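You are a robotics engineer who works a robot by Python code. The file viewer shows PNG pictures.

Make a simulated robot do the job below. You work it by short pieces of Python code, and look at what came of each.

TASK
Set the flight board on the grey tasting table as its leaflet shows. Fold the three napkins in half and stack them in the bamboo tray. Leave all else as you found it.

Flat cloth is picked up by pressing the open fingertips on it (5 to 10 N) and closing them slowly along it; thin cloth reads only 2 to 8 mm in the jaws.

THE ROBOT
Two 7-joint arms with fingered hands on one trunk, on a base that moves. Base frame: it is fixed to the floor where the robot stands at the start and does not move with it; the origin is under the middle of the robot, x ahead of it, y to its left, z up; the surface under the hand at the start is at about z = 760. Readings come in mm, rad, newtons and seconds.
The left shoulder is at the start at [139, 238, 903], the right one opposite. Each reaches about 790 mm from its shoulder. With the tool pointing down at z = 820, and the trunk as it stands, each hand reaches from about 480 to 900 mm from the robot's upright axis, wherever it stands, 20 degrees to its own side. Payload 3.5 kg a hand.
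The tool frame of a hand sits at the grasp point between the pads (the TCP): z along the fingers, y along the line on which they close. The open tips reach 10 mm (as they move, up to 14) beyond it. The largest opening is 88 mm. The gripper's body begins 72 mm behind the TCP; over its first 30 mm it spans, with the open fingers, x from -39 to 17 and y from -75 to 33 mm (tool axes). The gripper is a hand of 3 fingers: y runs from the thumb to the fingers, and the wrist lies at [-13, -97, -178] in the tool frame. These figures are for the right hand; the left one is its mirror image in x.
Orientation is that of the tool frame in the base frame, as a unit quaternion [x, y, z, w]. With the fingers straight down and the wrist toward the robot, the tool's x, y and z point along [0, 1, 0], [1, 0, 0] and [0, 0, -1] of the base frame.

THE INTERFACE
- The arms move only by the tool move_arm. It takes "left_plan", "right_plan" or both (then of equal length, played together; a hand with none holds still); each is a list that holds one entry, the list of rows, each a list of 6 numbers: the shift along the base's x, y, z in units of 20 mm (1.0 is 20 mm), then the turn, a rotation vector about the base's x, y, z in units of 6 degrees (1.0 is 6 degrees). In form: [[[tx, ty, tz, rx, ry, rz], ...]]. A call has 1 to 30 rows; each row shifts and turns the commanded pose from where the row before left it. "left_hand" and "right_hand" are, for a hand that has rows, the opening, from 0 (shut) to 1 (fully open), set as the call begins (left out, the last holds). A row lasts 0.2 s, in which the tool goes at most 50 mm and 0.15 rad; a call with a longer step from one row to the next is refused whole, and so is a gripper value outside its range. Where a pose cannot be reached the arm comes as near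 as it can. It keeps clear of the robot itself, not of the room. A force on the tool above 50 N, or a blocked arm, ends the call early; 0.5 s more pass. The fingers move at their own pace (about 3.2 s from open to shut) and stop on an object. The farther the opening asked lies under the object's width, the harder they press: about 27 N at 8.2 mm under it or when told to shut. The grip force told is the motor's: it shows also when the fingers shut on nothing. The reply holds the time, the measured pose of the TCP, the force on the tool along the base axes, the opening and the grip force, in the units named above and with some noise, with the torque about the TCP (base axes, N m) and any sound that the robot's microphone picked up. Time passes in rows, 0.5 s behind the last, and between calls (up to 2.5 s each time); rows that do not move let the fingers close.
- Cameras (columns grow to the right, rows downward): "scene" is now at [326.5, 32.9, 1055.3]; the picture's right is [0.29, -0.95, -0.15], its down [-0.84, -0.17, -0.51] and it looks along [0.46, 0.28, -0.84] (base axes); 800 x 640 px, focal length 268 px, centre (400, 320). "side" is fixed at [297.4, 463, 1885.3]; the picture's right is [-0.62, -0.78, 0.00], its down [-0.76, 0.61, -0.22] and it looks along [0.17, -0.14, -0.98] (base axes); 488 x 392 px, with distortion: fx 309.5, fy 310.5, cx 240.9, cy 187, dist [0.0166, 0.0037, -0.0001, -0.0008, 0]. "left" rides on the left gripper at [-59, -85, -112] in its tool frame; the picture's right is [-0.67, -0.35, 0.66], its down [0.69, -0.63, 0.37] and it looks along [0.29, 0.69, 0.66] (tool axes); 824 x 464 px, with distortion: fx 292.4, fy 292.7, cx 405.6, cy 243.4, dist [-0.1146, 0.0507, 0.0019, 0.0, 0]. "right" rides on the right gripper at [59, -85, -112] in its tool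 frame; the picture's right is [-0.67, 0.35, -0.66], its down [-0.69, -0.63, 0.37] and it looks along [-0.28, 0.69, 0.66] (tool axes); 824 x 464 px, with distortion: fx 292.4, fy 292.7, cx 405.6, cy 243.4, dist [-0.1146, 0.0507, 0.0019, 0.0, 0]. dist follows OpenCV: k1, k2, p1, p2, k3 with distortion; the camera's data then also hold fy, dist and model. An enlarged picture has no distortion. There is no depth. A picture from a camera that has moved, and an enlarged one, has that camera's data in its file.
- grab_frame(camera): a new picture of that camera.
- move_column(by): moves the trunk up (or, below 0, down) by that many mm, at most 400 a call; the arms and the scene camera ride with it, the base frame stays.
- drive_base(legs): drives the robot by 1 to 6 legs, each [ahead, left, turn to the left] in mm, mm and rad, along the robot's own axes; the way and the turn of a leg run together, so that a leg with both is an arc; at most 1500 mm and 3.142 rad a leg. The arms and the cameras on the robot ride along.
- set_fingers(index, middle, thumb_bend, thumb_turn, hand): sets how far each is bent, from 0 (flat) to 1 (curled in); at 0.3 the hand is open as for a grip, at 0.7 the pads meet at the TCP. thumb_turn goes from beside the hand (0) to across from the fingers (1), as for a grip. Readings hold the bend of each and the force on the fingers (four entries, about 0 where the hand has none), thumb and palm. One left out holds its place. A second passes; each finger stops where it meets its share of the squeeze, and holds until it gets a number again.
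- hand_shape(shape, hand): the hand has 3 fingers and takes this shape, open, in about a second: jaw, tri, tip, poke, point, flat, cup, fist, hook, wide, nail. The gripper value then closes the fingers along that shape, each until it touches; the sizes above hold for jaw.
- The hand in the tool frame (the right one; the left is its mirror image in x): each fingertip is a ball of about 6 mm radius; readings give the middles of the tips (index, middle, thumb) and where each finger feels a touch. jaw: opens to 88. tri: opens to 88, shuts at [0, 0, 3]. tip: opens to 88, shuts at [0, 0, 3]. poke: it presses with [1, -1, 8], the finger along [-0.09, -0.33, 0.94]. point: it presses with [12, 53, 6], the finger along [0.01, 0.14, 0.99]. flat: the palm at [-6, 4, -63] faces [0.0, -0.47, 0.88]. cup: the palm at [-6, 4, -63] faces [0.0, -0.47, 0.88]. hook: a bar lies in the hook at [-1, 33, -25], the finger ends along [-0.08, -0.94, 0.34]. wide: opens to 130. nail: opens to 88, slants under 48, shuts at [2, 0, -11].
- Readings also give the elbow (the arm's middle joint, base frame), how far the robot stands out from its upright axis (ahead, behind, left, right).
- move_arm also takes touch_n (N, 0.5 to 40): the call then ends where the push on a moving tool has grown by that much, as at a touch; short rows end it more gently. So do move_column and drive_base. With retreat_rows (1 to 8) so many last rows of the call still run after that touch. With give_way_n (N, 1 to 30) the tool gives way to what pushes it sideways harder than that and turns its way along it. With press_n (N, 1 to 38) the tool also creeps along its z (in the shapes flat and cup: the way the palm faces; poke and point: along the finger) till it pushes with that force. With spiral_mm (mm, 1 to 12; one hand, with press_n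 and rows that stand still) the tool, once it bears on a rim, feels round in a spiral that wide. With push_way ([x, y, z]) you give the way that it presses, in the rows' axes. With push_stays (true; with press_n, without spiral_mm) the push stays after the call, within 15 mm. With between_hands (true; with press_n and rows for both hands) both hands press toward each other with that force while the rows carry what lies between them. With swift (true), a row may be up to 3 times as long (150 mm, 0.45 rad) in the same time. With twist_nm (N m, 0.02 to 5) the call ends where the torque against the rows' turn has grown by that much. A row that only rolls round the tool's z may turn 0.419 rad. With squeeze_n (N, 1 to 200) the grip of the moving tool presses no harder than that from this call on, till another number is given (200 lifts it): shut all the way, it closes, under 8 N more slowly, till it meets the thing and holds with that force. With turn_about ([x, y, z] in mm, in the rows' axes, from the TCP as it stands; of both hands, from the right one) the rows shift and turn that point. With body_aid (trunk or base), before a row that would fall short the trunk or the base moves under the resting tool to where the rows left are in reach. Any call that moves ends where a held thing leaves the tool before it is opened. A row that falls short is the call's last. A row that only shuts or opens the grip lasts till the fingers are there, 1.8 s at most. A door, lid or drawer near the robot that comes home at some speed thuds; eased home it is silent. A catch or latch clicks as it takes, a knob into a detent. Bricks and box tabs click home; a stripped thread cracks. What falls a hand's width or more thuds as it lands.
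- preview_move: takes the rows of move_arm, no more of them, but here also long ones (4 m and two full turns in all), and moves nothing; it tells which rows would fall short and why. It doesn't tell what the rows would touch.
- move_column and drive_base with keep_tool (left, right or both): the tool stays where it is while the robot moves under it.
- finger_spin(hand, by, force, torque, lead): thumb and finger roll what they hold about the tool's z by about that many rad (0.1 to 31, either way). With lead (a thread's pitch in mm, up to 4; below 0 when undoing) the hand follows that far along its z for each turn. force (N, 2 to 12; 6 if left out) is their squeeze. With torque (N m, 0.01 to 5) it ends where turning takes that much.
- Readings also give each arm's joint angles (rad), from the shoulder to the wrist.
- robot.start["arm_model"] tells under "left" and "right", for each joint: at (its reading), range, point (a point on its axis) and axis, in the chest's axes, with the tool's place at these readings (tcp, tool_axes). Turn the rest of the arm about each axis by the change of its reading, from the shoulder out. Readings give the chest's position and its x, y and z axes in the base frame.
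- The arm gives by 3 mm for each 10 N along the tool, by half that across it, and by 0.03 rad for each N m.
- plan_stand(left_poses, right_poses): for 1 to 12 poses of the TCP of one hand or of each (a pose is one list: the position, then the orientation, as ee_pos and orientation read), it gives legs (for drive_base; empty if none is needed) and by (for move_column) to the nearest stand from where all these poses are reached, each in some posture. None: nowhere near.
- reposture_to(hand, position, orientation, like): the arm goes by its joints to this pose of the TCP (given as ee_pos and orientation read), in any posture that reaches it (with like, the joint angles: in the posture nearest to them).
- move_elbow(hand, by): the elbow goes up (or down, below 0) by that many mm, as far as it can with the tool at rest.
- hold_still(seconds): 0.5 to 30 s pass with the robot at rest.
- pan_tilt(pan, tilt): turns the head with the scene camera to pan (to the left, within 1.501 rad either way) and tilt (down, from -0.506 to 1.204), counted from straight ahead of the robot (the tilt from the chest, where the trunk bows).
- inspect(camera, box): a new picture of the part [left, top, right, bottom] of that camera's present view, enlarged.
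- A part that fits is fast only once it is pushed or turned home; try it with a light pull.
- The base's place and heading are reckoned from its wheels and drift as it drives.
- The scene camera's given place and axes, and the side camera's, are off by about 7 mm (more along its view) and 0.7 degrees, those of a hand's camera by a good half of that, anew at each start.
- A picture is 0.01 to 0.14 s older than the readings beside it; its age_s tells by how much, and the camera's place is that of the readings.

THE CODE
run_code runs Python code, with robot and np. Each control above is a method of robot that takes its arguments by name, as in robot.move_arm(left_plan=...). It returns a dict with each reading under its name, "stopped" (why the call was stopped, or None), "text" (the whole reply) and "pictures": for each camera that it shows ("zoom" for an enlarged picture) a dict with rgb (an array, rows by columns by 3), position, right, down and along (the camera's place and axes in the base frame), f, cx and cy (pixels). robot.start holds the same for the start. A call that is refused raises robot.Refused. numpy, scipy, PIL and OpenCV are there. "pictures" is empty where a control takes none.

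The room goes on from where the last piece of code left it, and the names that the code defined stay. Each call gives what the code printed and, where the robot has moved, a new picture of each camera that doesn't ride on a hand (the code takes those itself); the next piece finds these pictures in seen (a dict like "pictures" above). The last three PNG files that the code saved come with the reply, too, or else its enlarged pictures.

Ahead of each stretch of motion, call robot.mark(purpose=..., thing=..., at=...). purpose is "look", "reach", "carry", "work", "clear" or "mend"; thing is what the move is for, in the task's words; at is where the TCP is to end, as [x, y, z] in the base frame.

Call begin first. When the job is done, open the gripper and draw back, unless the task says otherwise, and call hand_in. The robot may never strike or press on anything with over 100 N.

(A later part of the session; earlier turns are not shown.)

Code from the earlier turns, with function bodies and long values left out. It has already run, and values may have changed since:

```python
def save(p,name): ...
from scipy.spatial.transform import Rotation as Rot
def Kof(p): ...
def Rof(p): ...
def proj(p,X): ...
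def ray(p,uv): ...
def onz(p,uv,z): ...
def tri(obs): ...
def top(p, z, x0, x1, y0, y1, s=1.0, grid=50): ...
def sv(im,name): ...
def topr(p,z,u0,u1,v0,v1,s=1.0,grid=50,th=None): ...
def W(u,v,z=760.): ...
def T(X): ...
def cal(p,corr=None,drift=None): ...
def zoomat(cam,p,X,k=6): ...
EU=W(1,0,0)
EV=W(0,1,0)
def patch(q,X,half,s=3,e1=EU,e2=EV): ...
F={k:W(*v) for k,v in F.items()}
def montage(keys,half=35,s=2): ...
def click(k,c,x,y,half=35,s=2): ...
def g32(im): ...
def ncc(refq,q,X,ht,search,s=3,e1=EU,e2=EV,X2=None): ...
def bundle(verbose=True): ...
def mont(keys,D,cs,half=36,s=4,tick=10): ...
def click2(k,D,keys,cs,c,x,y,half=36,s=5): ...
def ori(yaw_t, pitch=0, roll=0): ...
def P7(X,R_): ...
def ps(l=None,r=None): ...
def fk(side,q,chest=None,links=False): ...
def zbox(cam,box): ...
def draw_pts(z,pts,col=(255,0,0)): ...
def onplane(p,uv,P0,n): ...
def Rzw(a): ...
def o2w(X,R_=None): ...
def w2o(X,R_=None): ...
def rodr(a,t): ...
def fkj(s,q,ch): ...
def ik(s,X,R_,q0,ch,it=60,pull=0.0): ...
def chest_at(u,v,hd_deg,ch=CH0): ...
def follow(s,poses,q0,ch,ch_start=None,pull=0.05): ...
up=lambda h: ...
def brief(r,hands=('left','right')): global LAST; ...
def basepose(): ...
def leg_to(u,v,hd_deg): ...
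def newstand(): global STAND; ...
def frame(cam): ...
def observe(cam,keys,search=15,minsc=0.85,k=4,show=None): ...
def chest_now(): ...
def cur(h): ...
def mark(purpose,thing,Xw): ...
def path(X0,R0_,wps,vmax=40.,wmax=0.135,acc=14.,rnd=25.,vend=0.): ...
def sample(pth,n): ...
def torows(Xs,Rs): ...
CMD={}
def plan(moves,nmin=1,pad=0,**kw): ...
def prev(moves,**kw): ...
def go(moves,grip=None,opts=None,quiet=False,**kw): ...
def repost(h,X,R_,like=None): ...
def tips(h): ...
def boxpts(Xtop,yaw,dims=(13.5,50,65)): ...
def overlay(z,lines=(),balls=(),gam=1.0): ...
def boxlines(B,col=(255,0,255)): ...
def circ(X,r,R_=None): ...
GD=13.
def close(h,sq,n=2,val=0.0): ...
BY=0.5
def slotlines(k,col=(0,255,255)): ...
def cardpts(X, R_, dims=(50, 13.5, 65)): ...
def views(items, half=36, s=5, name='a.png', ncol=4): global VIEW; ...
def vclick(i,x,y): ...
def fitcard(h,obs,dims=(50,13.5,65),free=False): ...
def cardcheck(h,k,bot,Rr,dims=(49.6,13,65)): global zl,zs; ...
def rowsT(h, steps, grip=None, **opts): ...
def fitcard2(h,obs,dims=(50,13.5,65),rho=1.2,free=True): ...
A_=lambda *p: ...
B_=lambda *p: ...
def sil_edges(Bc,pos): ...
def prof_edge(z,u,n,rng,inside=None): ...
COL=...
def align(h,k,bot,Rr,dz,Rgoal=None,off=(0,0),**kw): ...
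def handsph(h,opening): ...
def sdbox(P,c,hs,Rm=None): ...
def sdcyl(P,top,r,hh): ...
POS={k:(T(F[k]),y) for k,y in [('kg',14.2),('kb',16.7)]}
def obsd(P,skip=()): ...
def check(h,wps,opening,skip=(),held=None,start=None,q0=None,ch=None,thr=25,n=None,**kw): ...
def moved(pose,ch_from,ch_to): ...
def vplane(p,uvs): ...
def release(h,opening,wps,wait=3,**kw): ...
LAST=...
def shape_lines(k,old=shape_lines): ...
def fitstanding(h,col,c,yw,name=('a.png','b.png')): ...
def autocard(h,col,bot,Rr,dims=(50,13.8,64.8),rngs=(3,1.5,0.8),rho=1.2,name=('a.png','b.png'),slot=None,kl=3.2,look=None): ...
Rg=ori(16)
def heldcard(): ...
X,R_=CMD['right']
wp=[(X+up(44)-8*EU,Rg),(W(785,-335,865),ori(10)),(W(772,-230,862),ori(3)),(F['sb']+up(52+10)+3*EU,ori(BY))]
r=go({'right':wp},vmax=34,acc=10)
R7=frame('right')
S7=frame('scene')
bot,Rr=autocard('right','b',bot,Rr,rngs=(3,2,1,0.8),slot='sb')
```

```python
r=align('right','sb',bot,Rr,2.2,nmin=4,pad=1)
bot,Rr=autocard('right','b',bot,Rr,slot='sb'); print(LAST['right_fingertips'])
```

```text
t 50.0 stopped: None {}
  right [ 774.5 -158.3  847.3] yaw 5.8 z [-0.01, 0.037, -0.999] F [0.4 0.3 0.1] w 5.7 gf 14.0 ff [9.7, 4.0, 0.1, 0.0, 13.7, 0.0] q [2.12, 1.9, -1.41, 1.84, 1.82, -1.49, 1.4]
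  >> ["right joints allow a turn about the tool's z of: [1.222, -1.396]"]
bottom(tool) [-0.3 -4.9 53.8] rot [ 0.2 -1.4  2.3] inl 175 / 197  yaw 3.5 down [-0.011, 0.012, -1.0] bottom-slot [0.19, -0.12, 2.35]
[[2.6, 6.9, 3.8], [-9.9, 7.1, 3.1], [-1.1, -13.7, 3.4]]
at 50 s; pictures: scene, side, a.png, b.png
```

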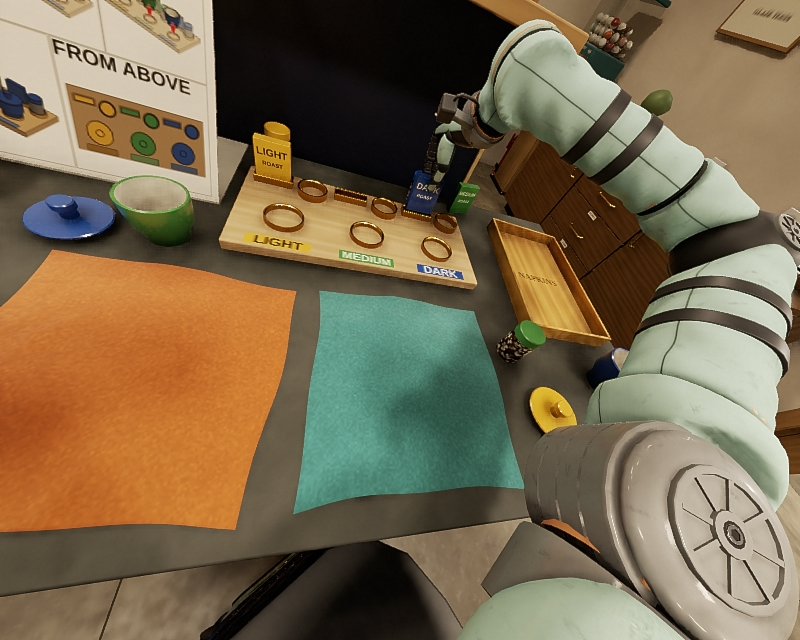

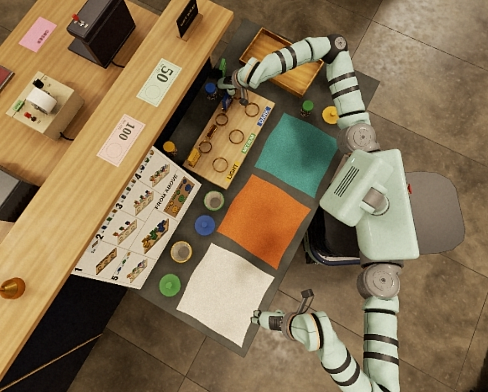

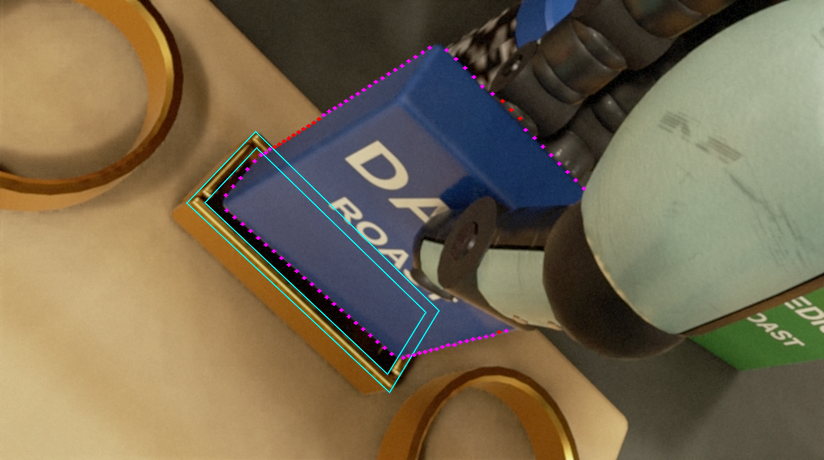

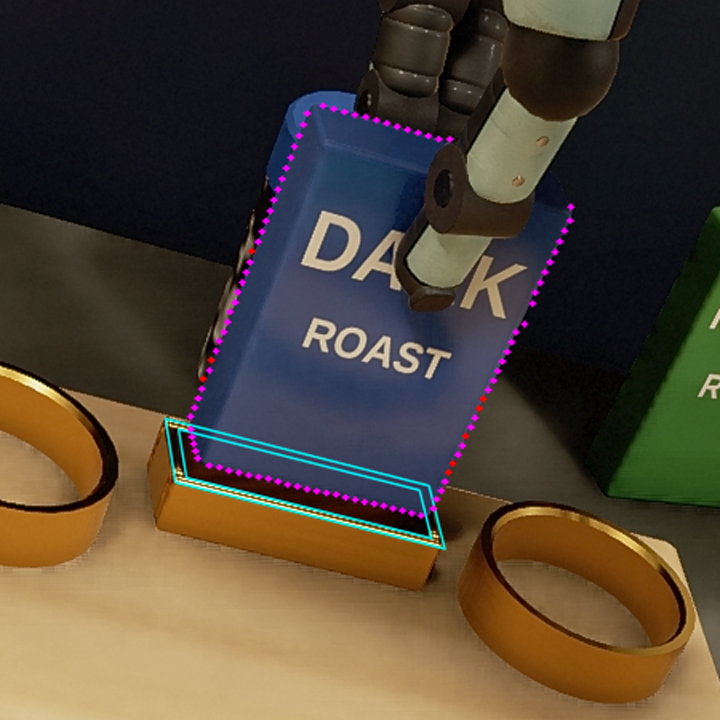

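```python
def insert(h,k,bot,Rr,depth=13.5,Rgoal=None,off=(0,0),touch=5,step=1.5,pre=2,frac=1.0):
    X,R_=cur(h); Rt=(Rgoal or ori(BY))*Rr.inv(); Xs=F[k]+off[0]*EU+off[1]*EV-Rt.apply(bot)
    h0=(X+R_.apply(bot)-F[k])[2]; h1=min(h0,1.8)
    rv=(Rt*R_.inv()).as_rotvec(); Xs_=[X+(Xs+up(h1)-X)*t for t in np.linspace(0,1,pre+1)]; Rs=[Rot.from_rotvec(rv*t)*R_ for t in np.linspace(0,1,pre+1)]
    Xs_.append(Xs+up(h1)); Rs.append(Rt)
    n=int(np.ceil((h1+depth)/step))
    for i in range(1,n+1): Xs_.append(Xs+up(h1-(h1+depth)*i/n)); Rs.append(Rt)
    rows=torows(np.array(Xs_),Rot.concatenate(Rs))
    r=robot.move_arm(**{h+'_plan':[rows]},touch_n=touch); CMD[h]=None; brief(r,(h,))
    X,R_=cur(h); print('  bottom-rim',T(X+R_.apply(bot)-F[k])); return r
r=insert('right','sb',bot,Rr,Rgoal=ori(BY-0.2))
cardcheck('right','sb',bot,Rr,(50,13.8,64.8))
```

```text
t 53.6 stopped: stopped in row 14 (right hand): the force on the tool changed by as much as was asked; the commanded pose now lies on the row's line, as far along as the tool got {}
  right [ 773.3 -157.5  834. ] yaw 2.3 z [0.003, 0.024, -1.0] F [ 1.9 -1.4  2.7] w 6.3 gf 14.0 ff [10.6, 4.0, 0.0, 0.1, 13.8, 0.0] q [2.09, 1.88, -1.42, 1.88, 1.76, -1.52, 1.51]
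  bottom-rim [ -0.3   0.3 -11. ]
bottom-slot [ -0.3   0.3 -11. ]
at 54 s; pictures: scene, side, a.png, b.png
```

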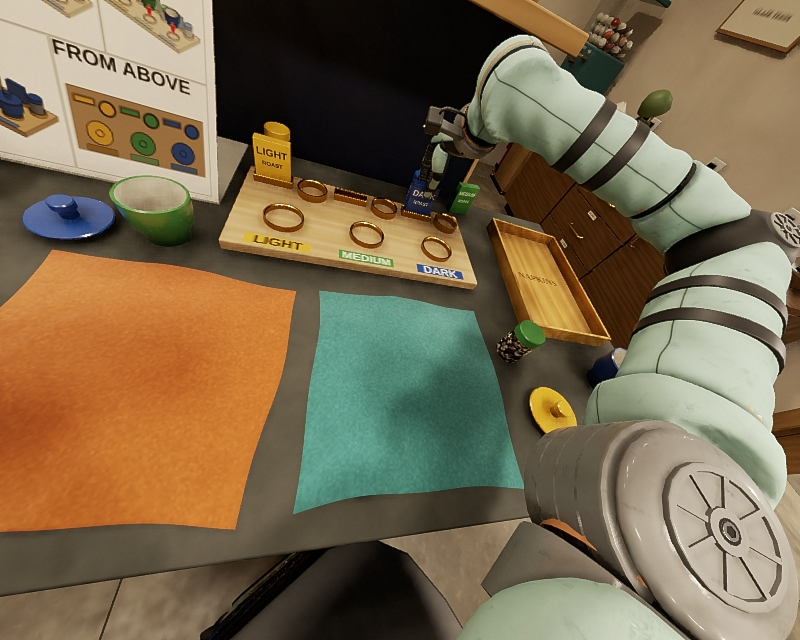

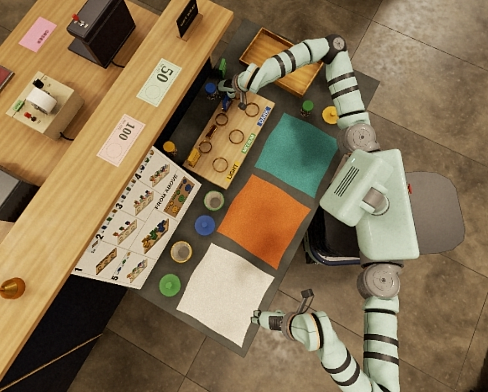

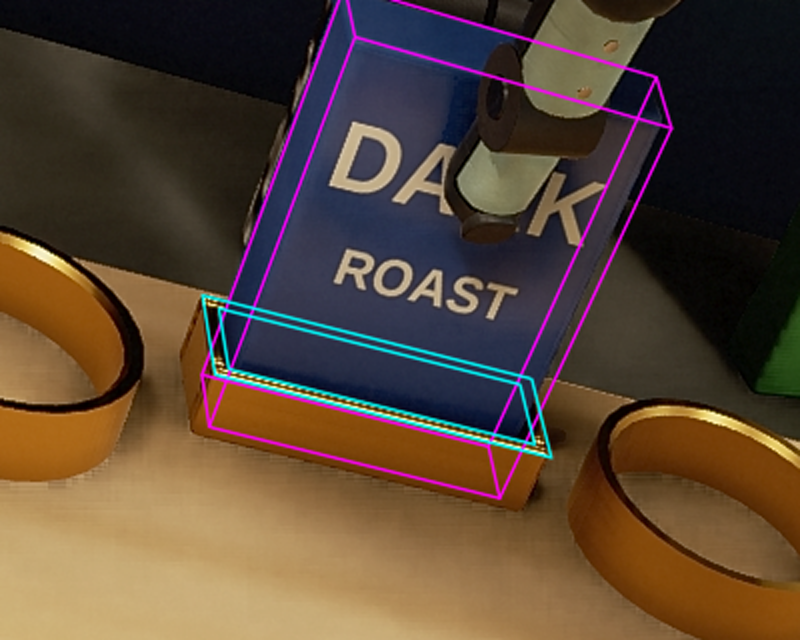

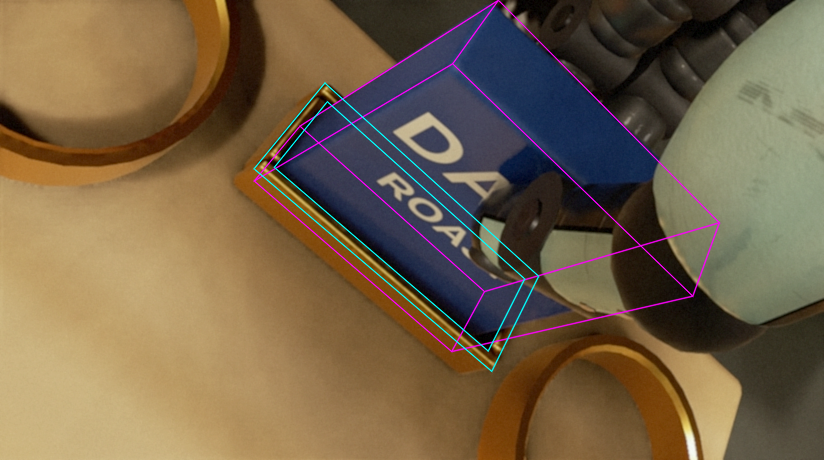

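```python
POS['kb']=(T(F['sb'])+up(54.5),0.5)
X,R_=cur('right'); CMD['right']=None
F['kg2']=W(860,-276.8,825.5); Rg=ori(15); Xg=F['kg2']+Rg.apply([0,1.5,0])-up(GD)
wp=[(X+up(40),R_),(W(795,-250,866),ori(12,8)),(Xg+up(32),ori(15,10))]
s,q=check('right',wp,34,thr=30,rnd=20); prev({'right':wp},rnd=20)
check('right',[(Xg,Rg)],34,start=s,q0=q,thr=30)
```

```text
ik err 0.0 margin j2 0.44 q [1.94, 2.02, -1.45, 1.51, 1.85, -0.96, 0.6] elbow [ 475.7 -439.3  985.6] {'wall': (13.4, 7, 1.0), 'kg': (10.5, 10, 1.0), 'kb': (4.6, 10, 0.18), 'jb': (28.8, 6, 0.0)}
8 rows: every row is in reach
 ik err 0.0 margin j2 0.55 q [1.87, 1.92, -1.4, 1.37, 2.0, -1.12, 0.56] elbow [ 499.6 -420.6  980.1] {'counter': (27.4, 20, 1.0), 'wall': (9.1, 7, 1.0), 'kg': (6.2, 10, 0.44)}
at 54 s; pictures: scene, side
```

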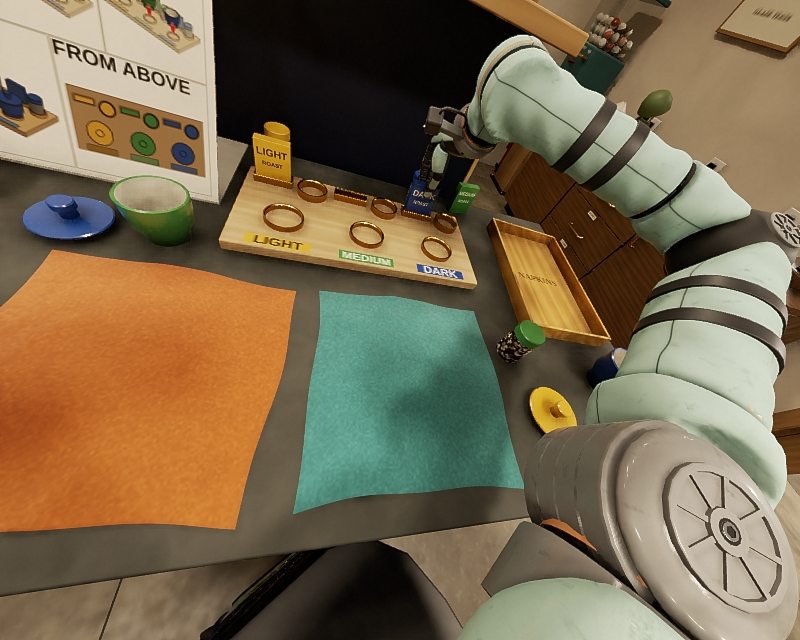

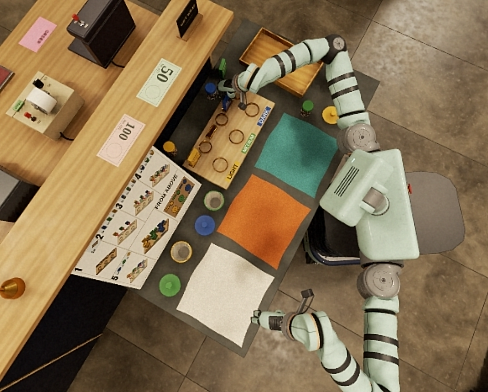

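```python
wp=[(X+up(12)-3*EU,R_),(X+up(44)-3*EU,R_),(W(795,-250,872),ori(12,8)),(Xg+up(33),ori(15,10))]
check('right',wp,34,thr=20,rnd=15,vmax=28,acc=10)
mark('reach','MEDIUM roast card',Xg)
r=release('right',34,wp,wait=4,rnd=15,vmax=28,acc=10)
bG,RG=fitstanding('right','g',F['kg2'],15)
```

```text
ik err 0.0 margin j2 0.45 q [1.92, 2.02, -1.42, 1.51, 1.86, -0.96, 0.6] elbow [ 475.7 -439.1  986.1] {'wall': (13.4, 7, 1.0), 'kg': (11.2, 10, 1.0), 'kb': (4.6, 10, 0.0)}
t 58.3 stopped: None {}
  right [ 861.9 -276.6  844.6] yaw 15.0 z [0.164, 0.043, -0.986] F [ 1.3  1.2 -0.1] w 32.8 gf 0.0 ff [0.0, 0.1, 0.0, 0.0, 0.0, 0.0] q [2.0, 2.01, -1.49, 1.5, 1.85, -0.97, 0.59]
bottom(tool) [ -1.1 -15.8  84. ] rot [ 9.6 -0.4  2.4] inl 132 / 181  yaw 12.6 down [0.004, -0.003, -1.0] bottom [ 860.9 -278.2  759.1]
at 58 s; pictures: scene, side, a.png, b.png
```

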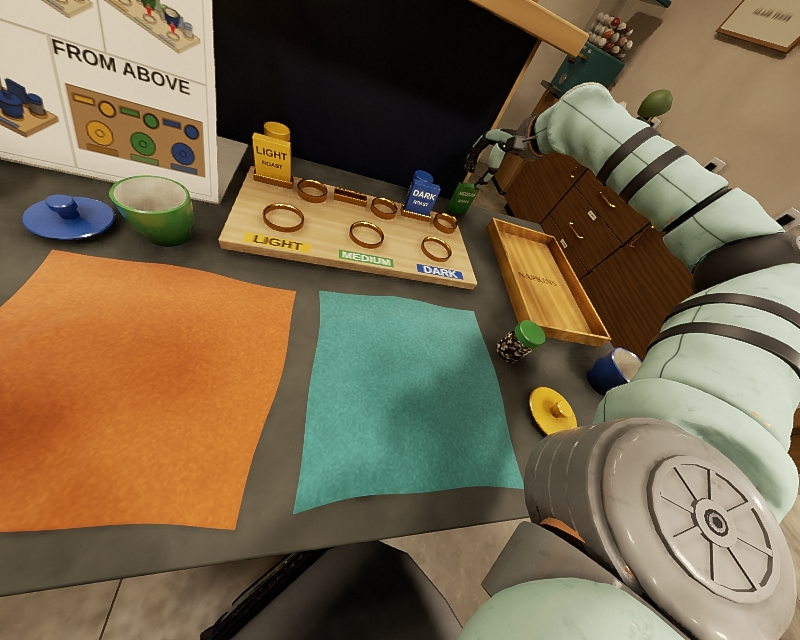

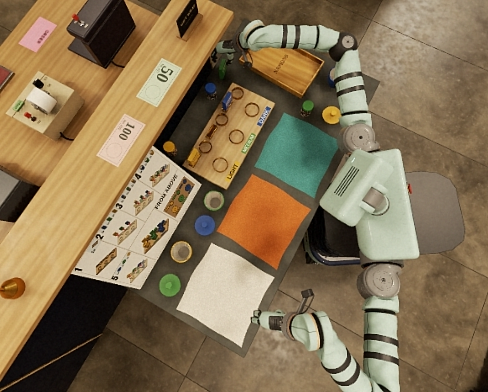

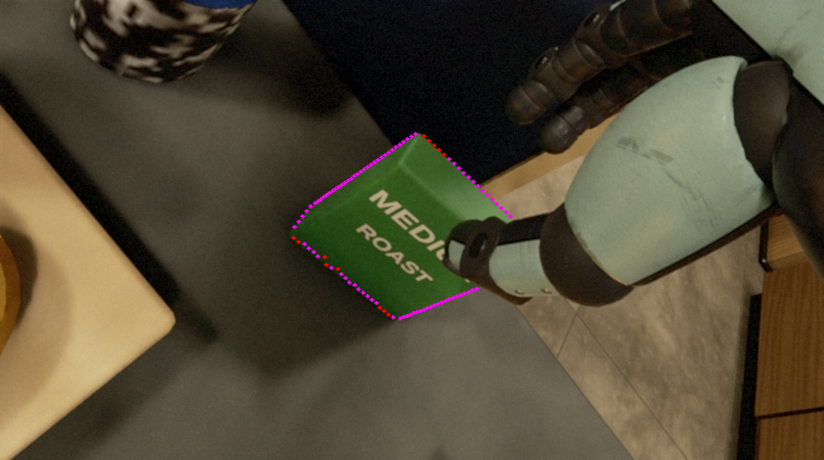

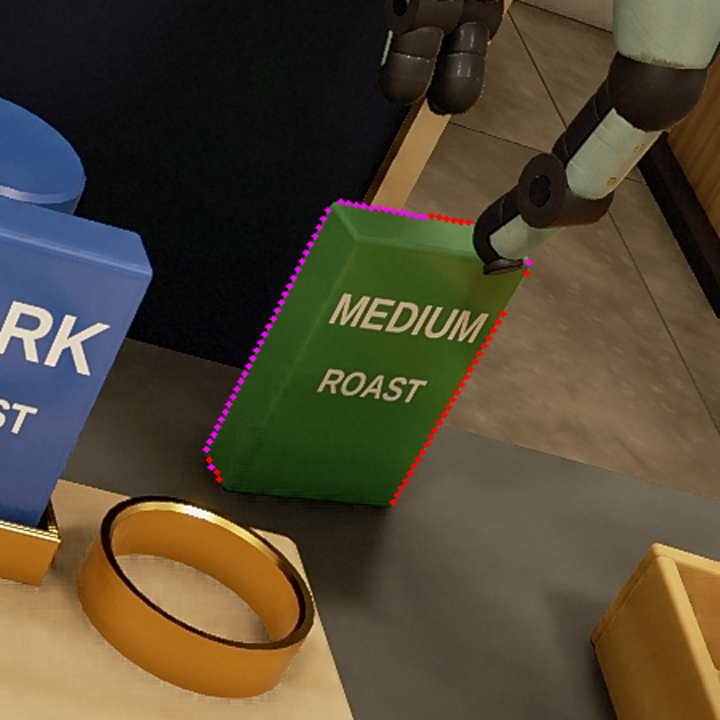

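```python
Rg=ori(14); Xg=W(860.5,-277.5,825)+Rg.apply([0,1.5,0])-up(GD)
r=go({'right':[(Xg,Rg)]},vmax=12,acc=6)
r=close('right',14); print(r['right_fingertips'])
wp=[(Xg+up(14)-4*EU,Rg),(W(815,-290,850),ori(12)),(W(735,-235,874),ori(8)),(W(728,-105,874),ori(4)),(F['sg']+up(53+9)+4*EU,ori(BY+2))]
check('right',wp,14,skip=['kg'],held=heldcard(),vmax=34,acc=10); prev({'right':wp},vmax=34,acc=10);
```

```text
t 59.7 stopped: None {}
  right [ 862.3 -276.8  811.3] yaw 14.4 z [-0.001, 0.004, -1.0] F [1.4 1.4 0.7] w 32.8 gf 0.0 ff [0.0, 0.0, 0.1, 0.1, 0.0, 0.0] q [1.97, 1.91, -1.51, 1.36, 1.99, -1.11, 0.56]
  >> ["right joints allow a turn about the tool's z of: [2.094, -1.047]"]
t 61.7 stopped: None {}
  right [ 862.3 -276.9  811.6] yaw 14.4 z [-0.001, 0.004, -1.0] F [0.6 0.9 0.6] w 4.8 gf 14.1 ff [8.9, 6.1, 0.1, 0.0, 15.3, 0.0] q [1.97, 1.91, -1.51, 1.36, 1.99, -1.11, 0.56]
[[11.0, 2.7, 2.8], [-7.1, 9.1, 3.7], [-1.8, -14.8, 2.6]]
 ik err 0.0 margin j2 0.41 q [1.98, 1.47, -1.13, 1.72, 1.8, -1.89, 1.82] elbow [ 573.2 -313.2  969.4] {'counter': (23.4, 20, 0.1), 'wall': (11.8, 7, 0.0), 'held>table': (-1.5, 2, 0.0), 'held>board': (18.7, 2, 1.0), 'kb': (23.2, 5, 0.57), 'held>kb': (23.9, 2, 0.6), 'held>holders': (9.5, 2, 1.0)}
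15 rows: every row is in reach
at 62 s; pictures: scene, side
```

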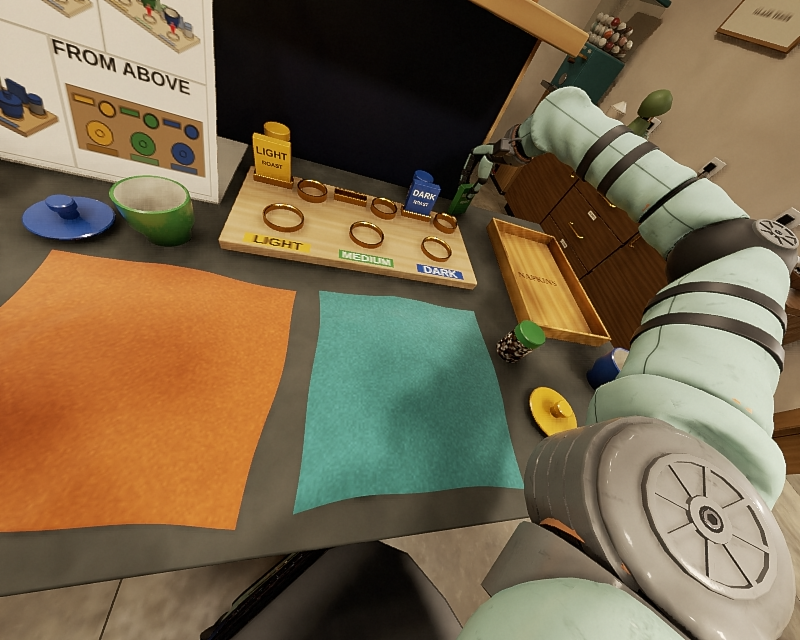

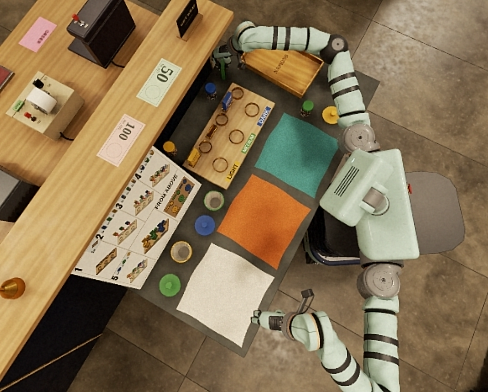

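```python
bot,Rr=autocard('right','g',np.array([0,-4,52.]),Rot.from_rotvec(np.radians([0,0,-15])),rngs=(6,3,1.5,0.8)); print(LAST['right_touch'],LAST['right_bend'])
```

```text
bottom(tool) [-1.7 -3.2 51.1] rot [ -1.6  -1.5 -14.1] inl 118 / 147  yaw 28.5 down [0.034, -0.01, -0.999] bottom [ 859.5 -279.2  760.5]
[[9.7, -0.4, 3.1], [-8.5, 5.0, 3.7], [-0.9, -12.6, 2.6]] [0.69, 0.67, 0.63, 1.0]
at 62 s; pictures: a.png, b.png
```

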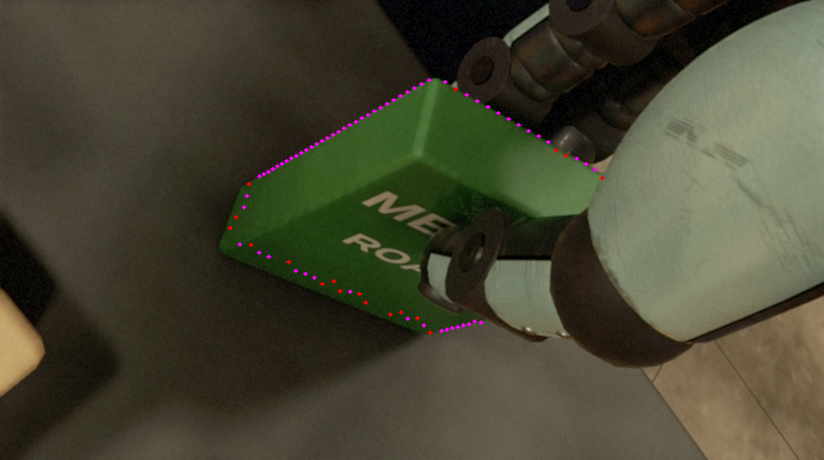

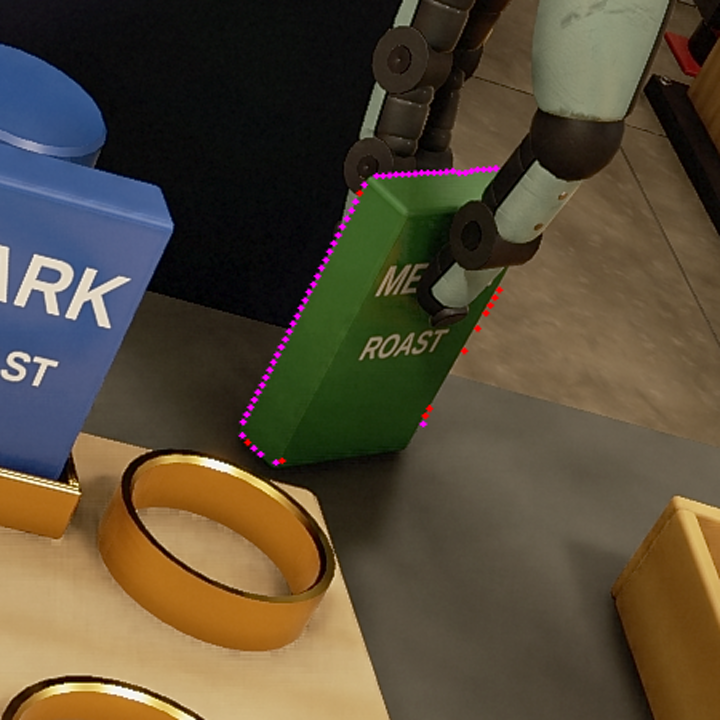

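```python
COL['g']=lambda c:(c[:,1]>1.15*c[:,0])&(c[:,1]>1.4*c[:,2])&(c[:,1]>0.07)
Rt=ori(BY)*Rot.from_rotvec([0,0,Rr.as_rotvec()[2]]).inv()
wp=[(Xg+up(14)-4*EU,Rg),(W(815,-292,850),ori(8)),(W(735,-235,874),ori(-3)),(W(728,-105,874),ori(-10)),(F['sg']+up(10)-Rt.apply(bot),Rt)]
check('right',wp,14,skip=['kg'],held=heldcard(),vmax=34,acc=10); prev({'right':wp},vmax=34,acc=10)
mark('carry','MEDIUM roast card',F['sg']+up(42))
r=go({'right':wp},vmax=34,acc=10,pad=1)
bot,Rr=autocard('right','g',bot,Rr,rngs=(5,3,1.5,0.8),slot='sg'); print(LAST['right_fingertips'])
```

```text
ik err 0.0 margin j2 0.44 q [2.07, 1.4, -1.24, 1.67, 1.89, -2.12, 2.21] elbow [ 579.4 -288.3  977.2] {'counter': (23.4, 20, 0.1), 'wall': (11.8, 7, 0.0), 'held>table': (-1.5, 2, 0.0), 'held>board': (17.7, 2, 1.0), 'kb': (23.4, 0, 0.57), 'held>kb': (22.2, 8, 0.53), 'held>holders': (8.6, 2, 1.0)}
15 rows: every row is in reach
t 65.4 stopped: None {}
  right [771.9 -30.6 851.4] yaw -13.3 z [0.002, 0.005, -1.0] F [-0.2  1.3  0.1] w 4.3 gf 14.0 ff [12.0, 2.5, 0.0, 0.0, 13.3, 0.0] q [2.15, 1.42, -1.35, 1.67, 1.88, -2.03, 2.17]
  >> ["right joints allow a turn about the tool's z of: [1.047, -2.269]"]
bottom(tool) [-2.7 -5.9 54.7] rot [-0.1 -1.  -9.4] inl 106 / 140  yaw -4.0 down [0.002, -0.012, -1.0] bottom-slot [-2.45, 0.76, 5.52]
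[[1.3, 7.0, 5.3], [-9.1, 5.5, 2.0], [1.8, -13.8, 2.7]]
at 65 s; pictures: scene, side, a.png, b.png
```

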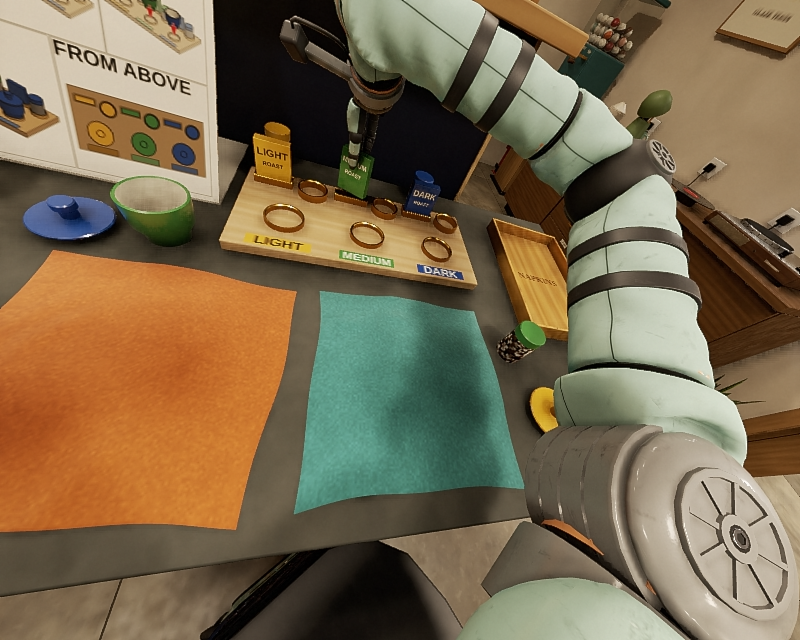

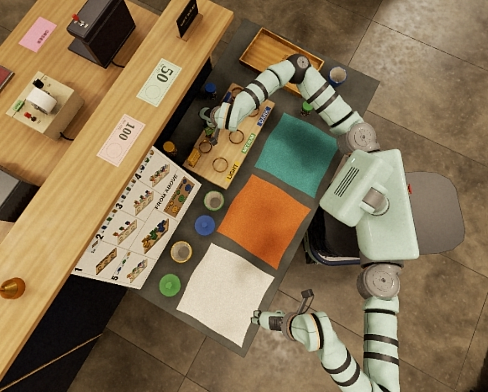

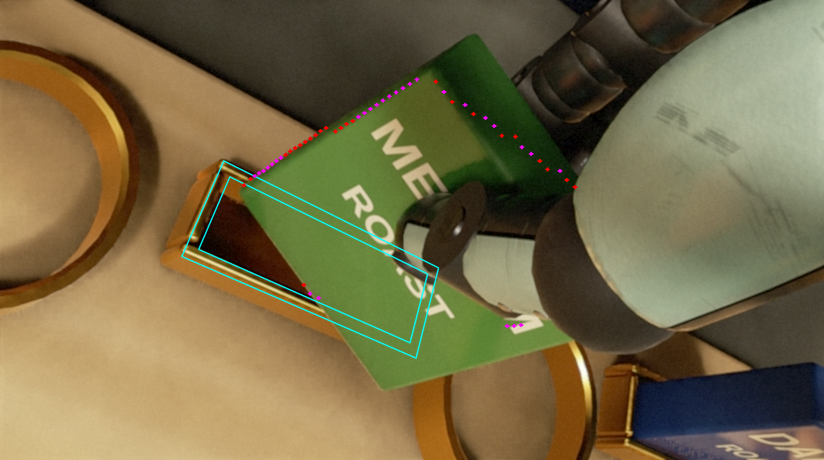

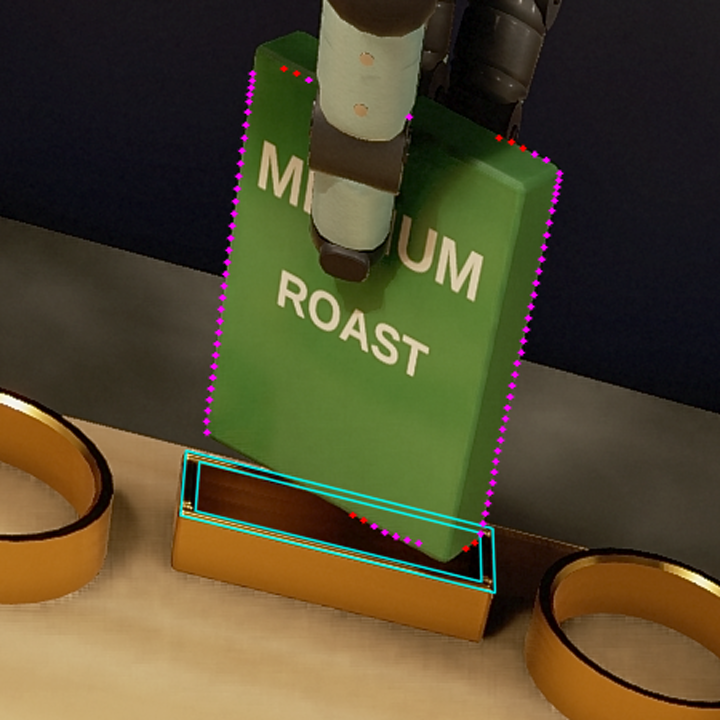

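```python
bot,Rr=autocard('right','g',np.array([0,-5,53.5]),Rot.from_rotvec(np.radians([0,-1,14])),rngs=(5,3,1.5,0.8),slot='sg'); print(LAST['right_fingertips'],LAST['right_touch'],LAST['right_bend'])
```

```text
bottom(tool) [-2.6 -8.  51.5] rot [ 3.1 -1.8 15.6] inl 179 / 201  yaw -29.0 down [-0.06, -0.005, -0.998] bottom-slot [-4.51, 1.35, 8.75]
[[1.3, 7.0, 5.3], [-9.1, 5.5, 2.0], [1.8, -13.8, 2.7]] [[1.2, 4.1, 4.4], [-6.6, 3.3, 1.7], [1.1, -11.9, 2.9]] [0.65, 0.7, 0.63, 1.0]
at 65 s; pictures: a.png, b.png
```

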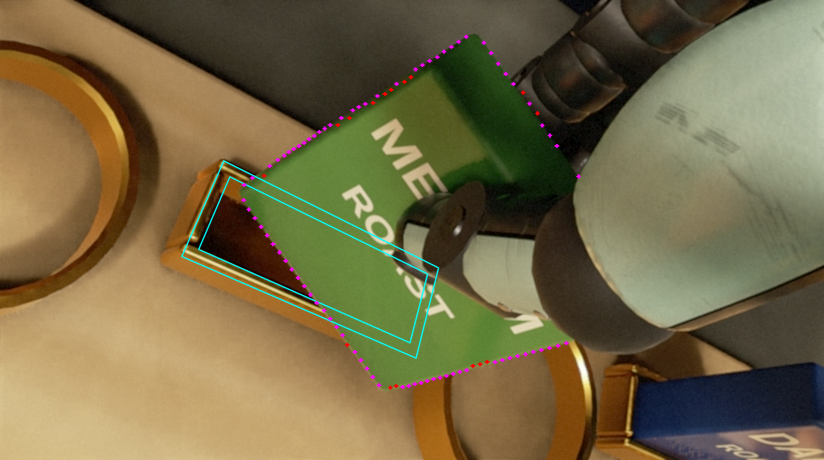

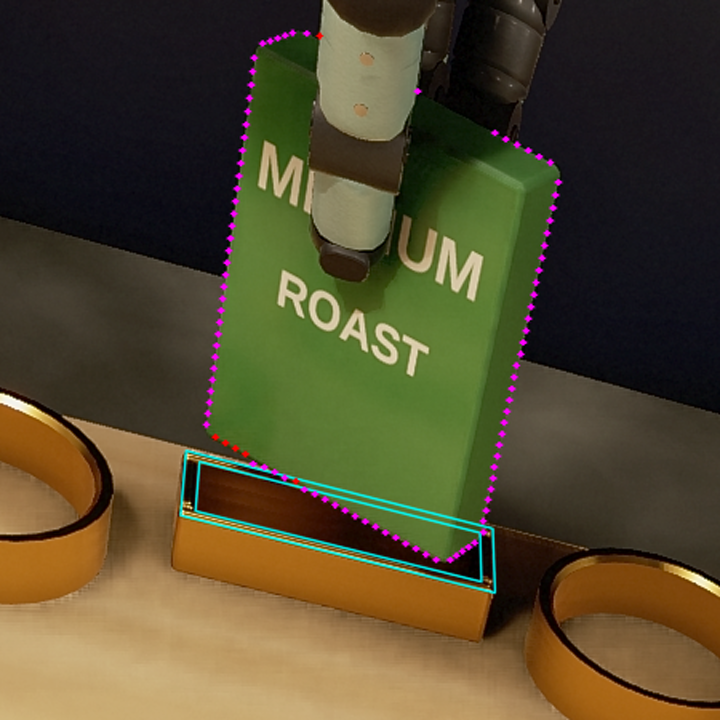

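```python
r=align('right','sg',bot,Rr,3.5,vmax=30,acc=12,nmin=4,pad=1)
bot,Rr=autocard('right','g',bot,Rr,rngs=(5,3,1.5,0.8),slot='sg'); print(LAST['right_fingertips'],LAST['right_bend'])
```

```text
t 67.4 stopped: None {}
  right [772.2 -30.  846.5] yaw 15.8 z [0.043, 0.033, -0.999] F [1.8 2.1 0.1] w 5.3 gf 13.5 ff [11.2, 3.9, 0.0, 0.0, 14.9, 0.0] q [1.97, 1.57, -1.18, 1.78, 1.71, -1.57, 1.5]
  >> ["right joints allow a turn about the tool's z of: [1.222, -1.92]"]
bottom(tool) [-2.8 -9.  50.7] rot [ 5.5  0.2 -0.3] inl 197 / 201  yaw 16.2 down [-0.049, 0.009, -0.999] bottom-slot [-1.55, -1.24, 4.23]
[[1.6, 7.0, 4.2], [-9.6, 8.3, 3.1], [-1.0, -13.7, 2.1]] [0.66, 0.68, 0.63, 1.0]
at 67 s; pictures: scene, side, a.png, b.png
```

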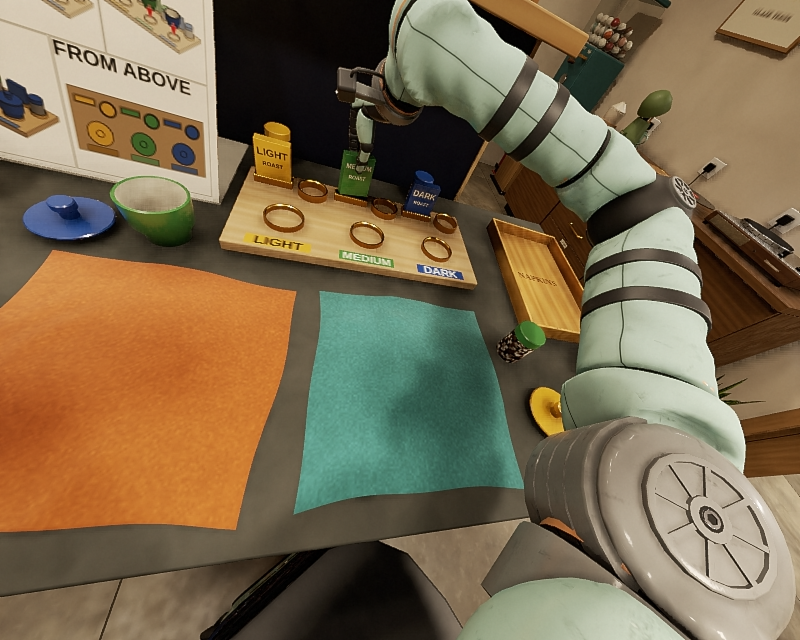

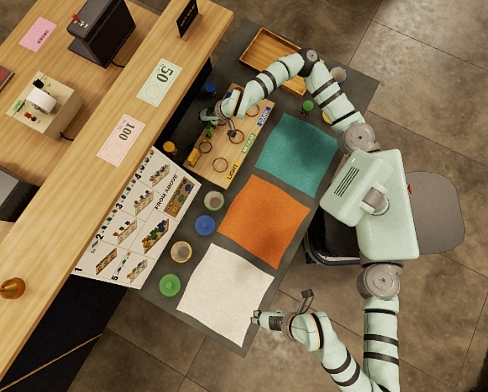

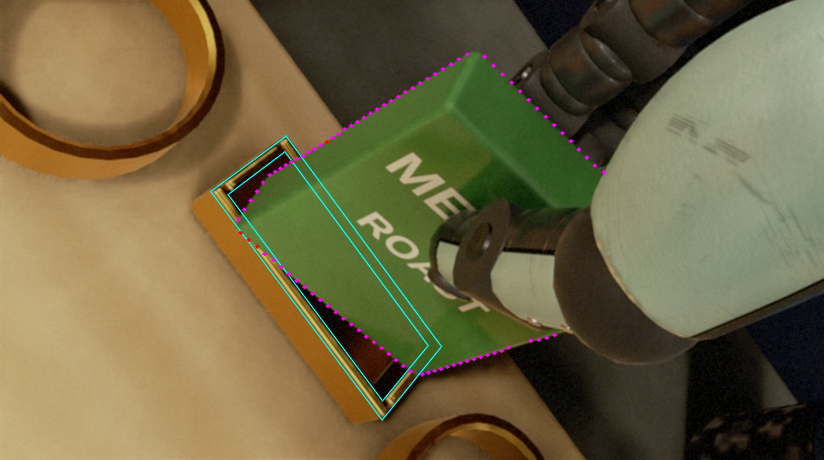

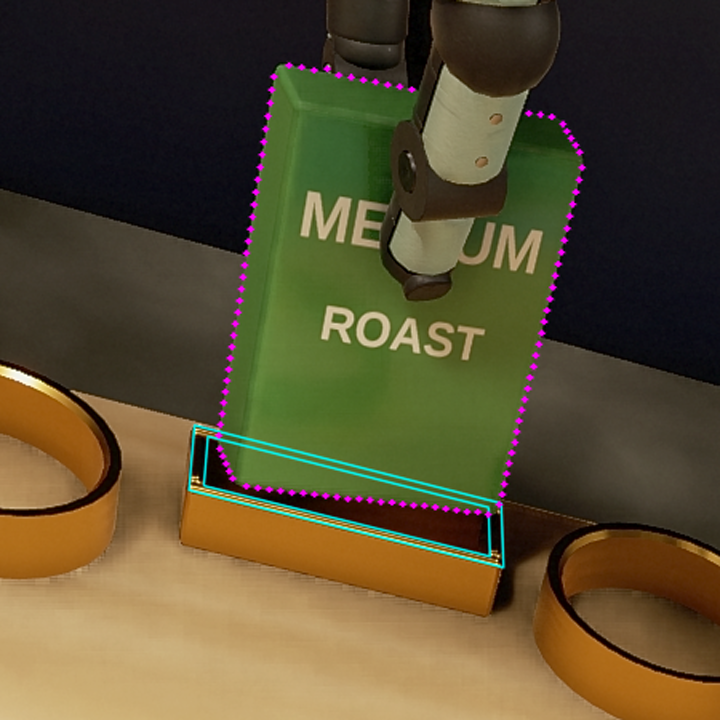

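```python
r=align('right','sg',bot,Rr,3.0,vmax=30,acc=12,nmin=3,pad=1)
bot,Rr=autocard('right','g',bot,Rr,rngs=(5,3,1.5,0.8),slot='sg'); print(LAST['right_fingertips'],LAST['right_bend'])
```

```text
t 68.6 stopped: None {}
  right [772.1 -28.6 845.6] yaw 0.3 z [0.097, -0.005, -0.995] F [1.1 0.3 2. ] w 5.3 gf 13.5 ff [11.0, 4.1, 0.1, 0.1, 14.9, 0.0] q [2.04, 1.49, -1.25, 1.8, 1.68, -1.84, 1.92]
  >> ["right joints allow a turn about the tool's z of: [0.873, -2.269]"]
bottom(tool) [-2.9 -9.1 50.7] rot [ 5.6  0.3 -0.5] inl 190 / 201  yaw 0.8 down [0.0, -0.001, -1.0] bottom-slot [-0.06, 0.46, 3.12]
[[1.6, 7.0, 4.2], [-9.6, 8.3, 3.1], [-1.0, -13.7, 2.1]] [0.66, 0.68, 0.63, 1.0]
at 69 s; pictures: scene, side, a.png, b.png
```

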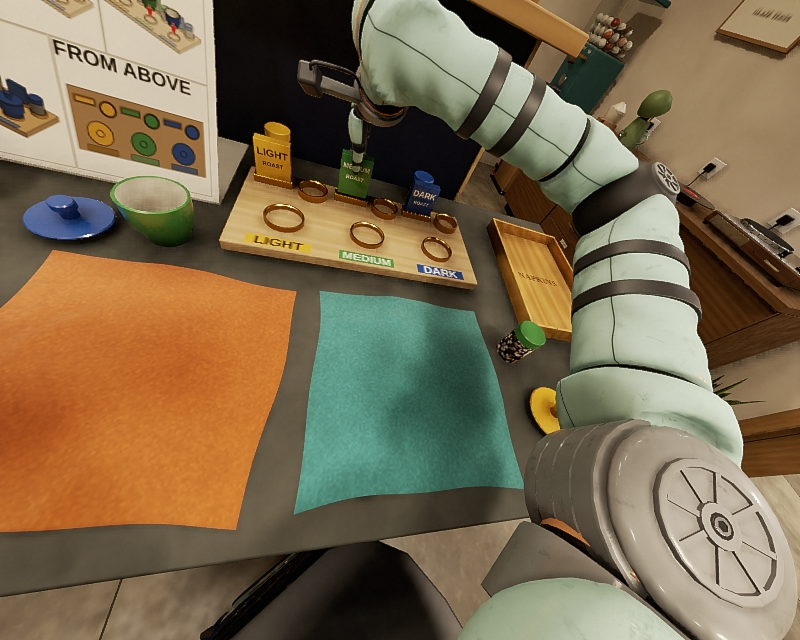

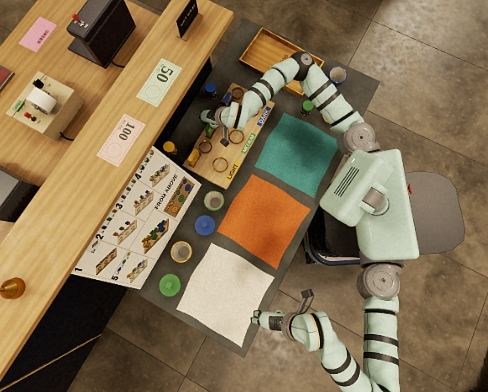

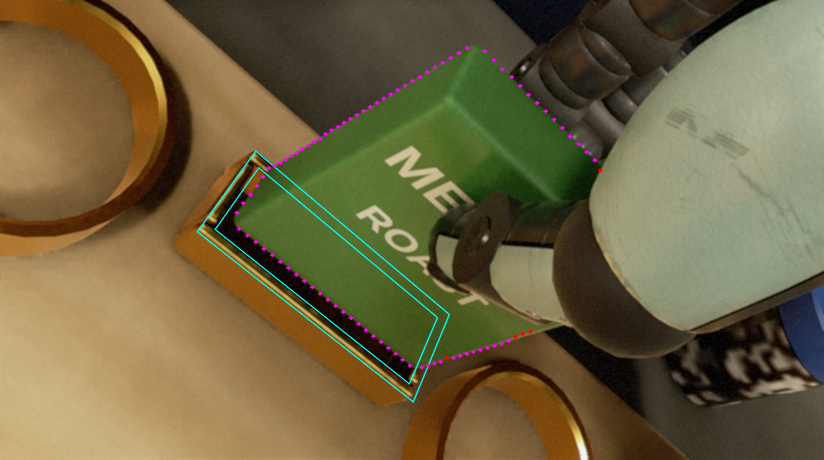

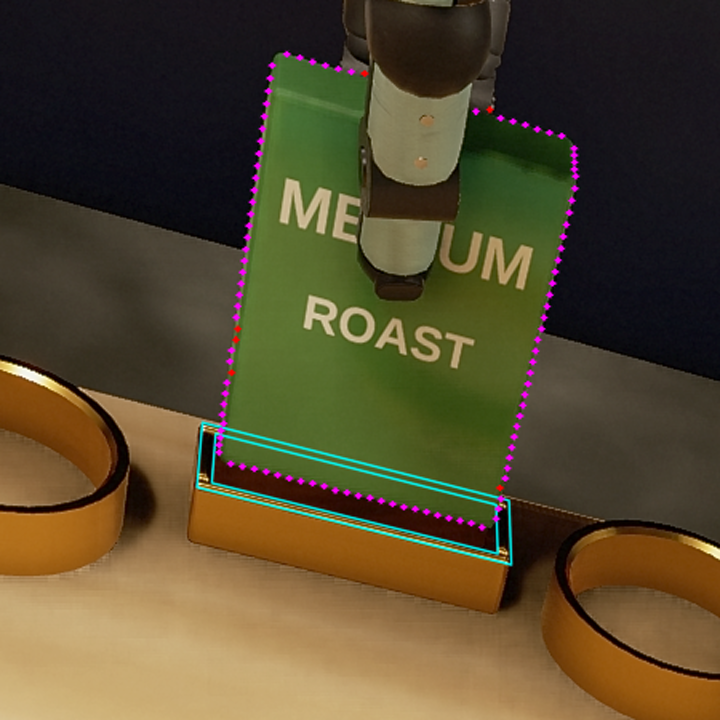

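```python
r=insert('right','sg',bot,Rr,pre=1)
cardcheck('right','sg',bot,Rr,(50,13.8,64.8))
```

```text
t 70.5 stopped: stopped in row 7 (right hand): the force on the tool changed by as much as was asked; the commanded pose now lies on the row's line, as far along as the tool got {}
  right [772.1 -29.6 842.5] yaw -0.1 z [0.095, 0.001, -0.995] F [0.7 1.1 3.2] w 4.9 gf 14.2 ff [9.5, 5.9, 0.1, 0.0, 15.2, 0.0] q [2.03, 1.5, -1.25, 1.8, 1.68, -1.83, 1.92]
  bottom-rim [-0.2 -0.1  0. ]
bottom-slot [-0.2 -0.1  0. ]
at 71 s; pictures: scene, side, a.png, b.png
```

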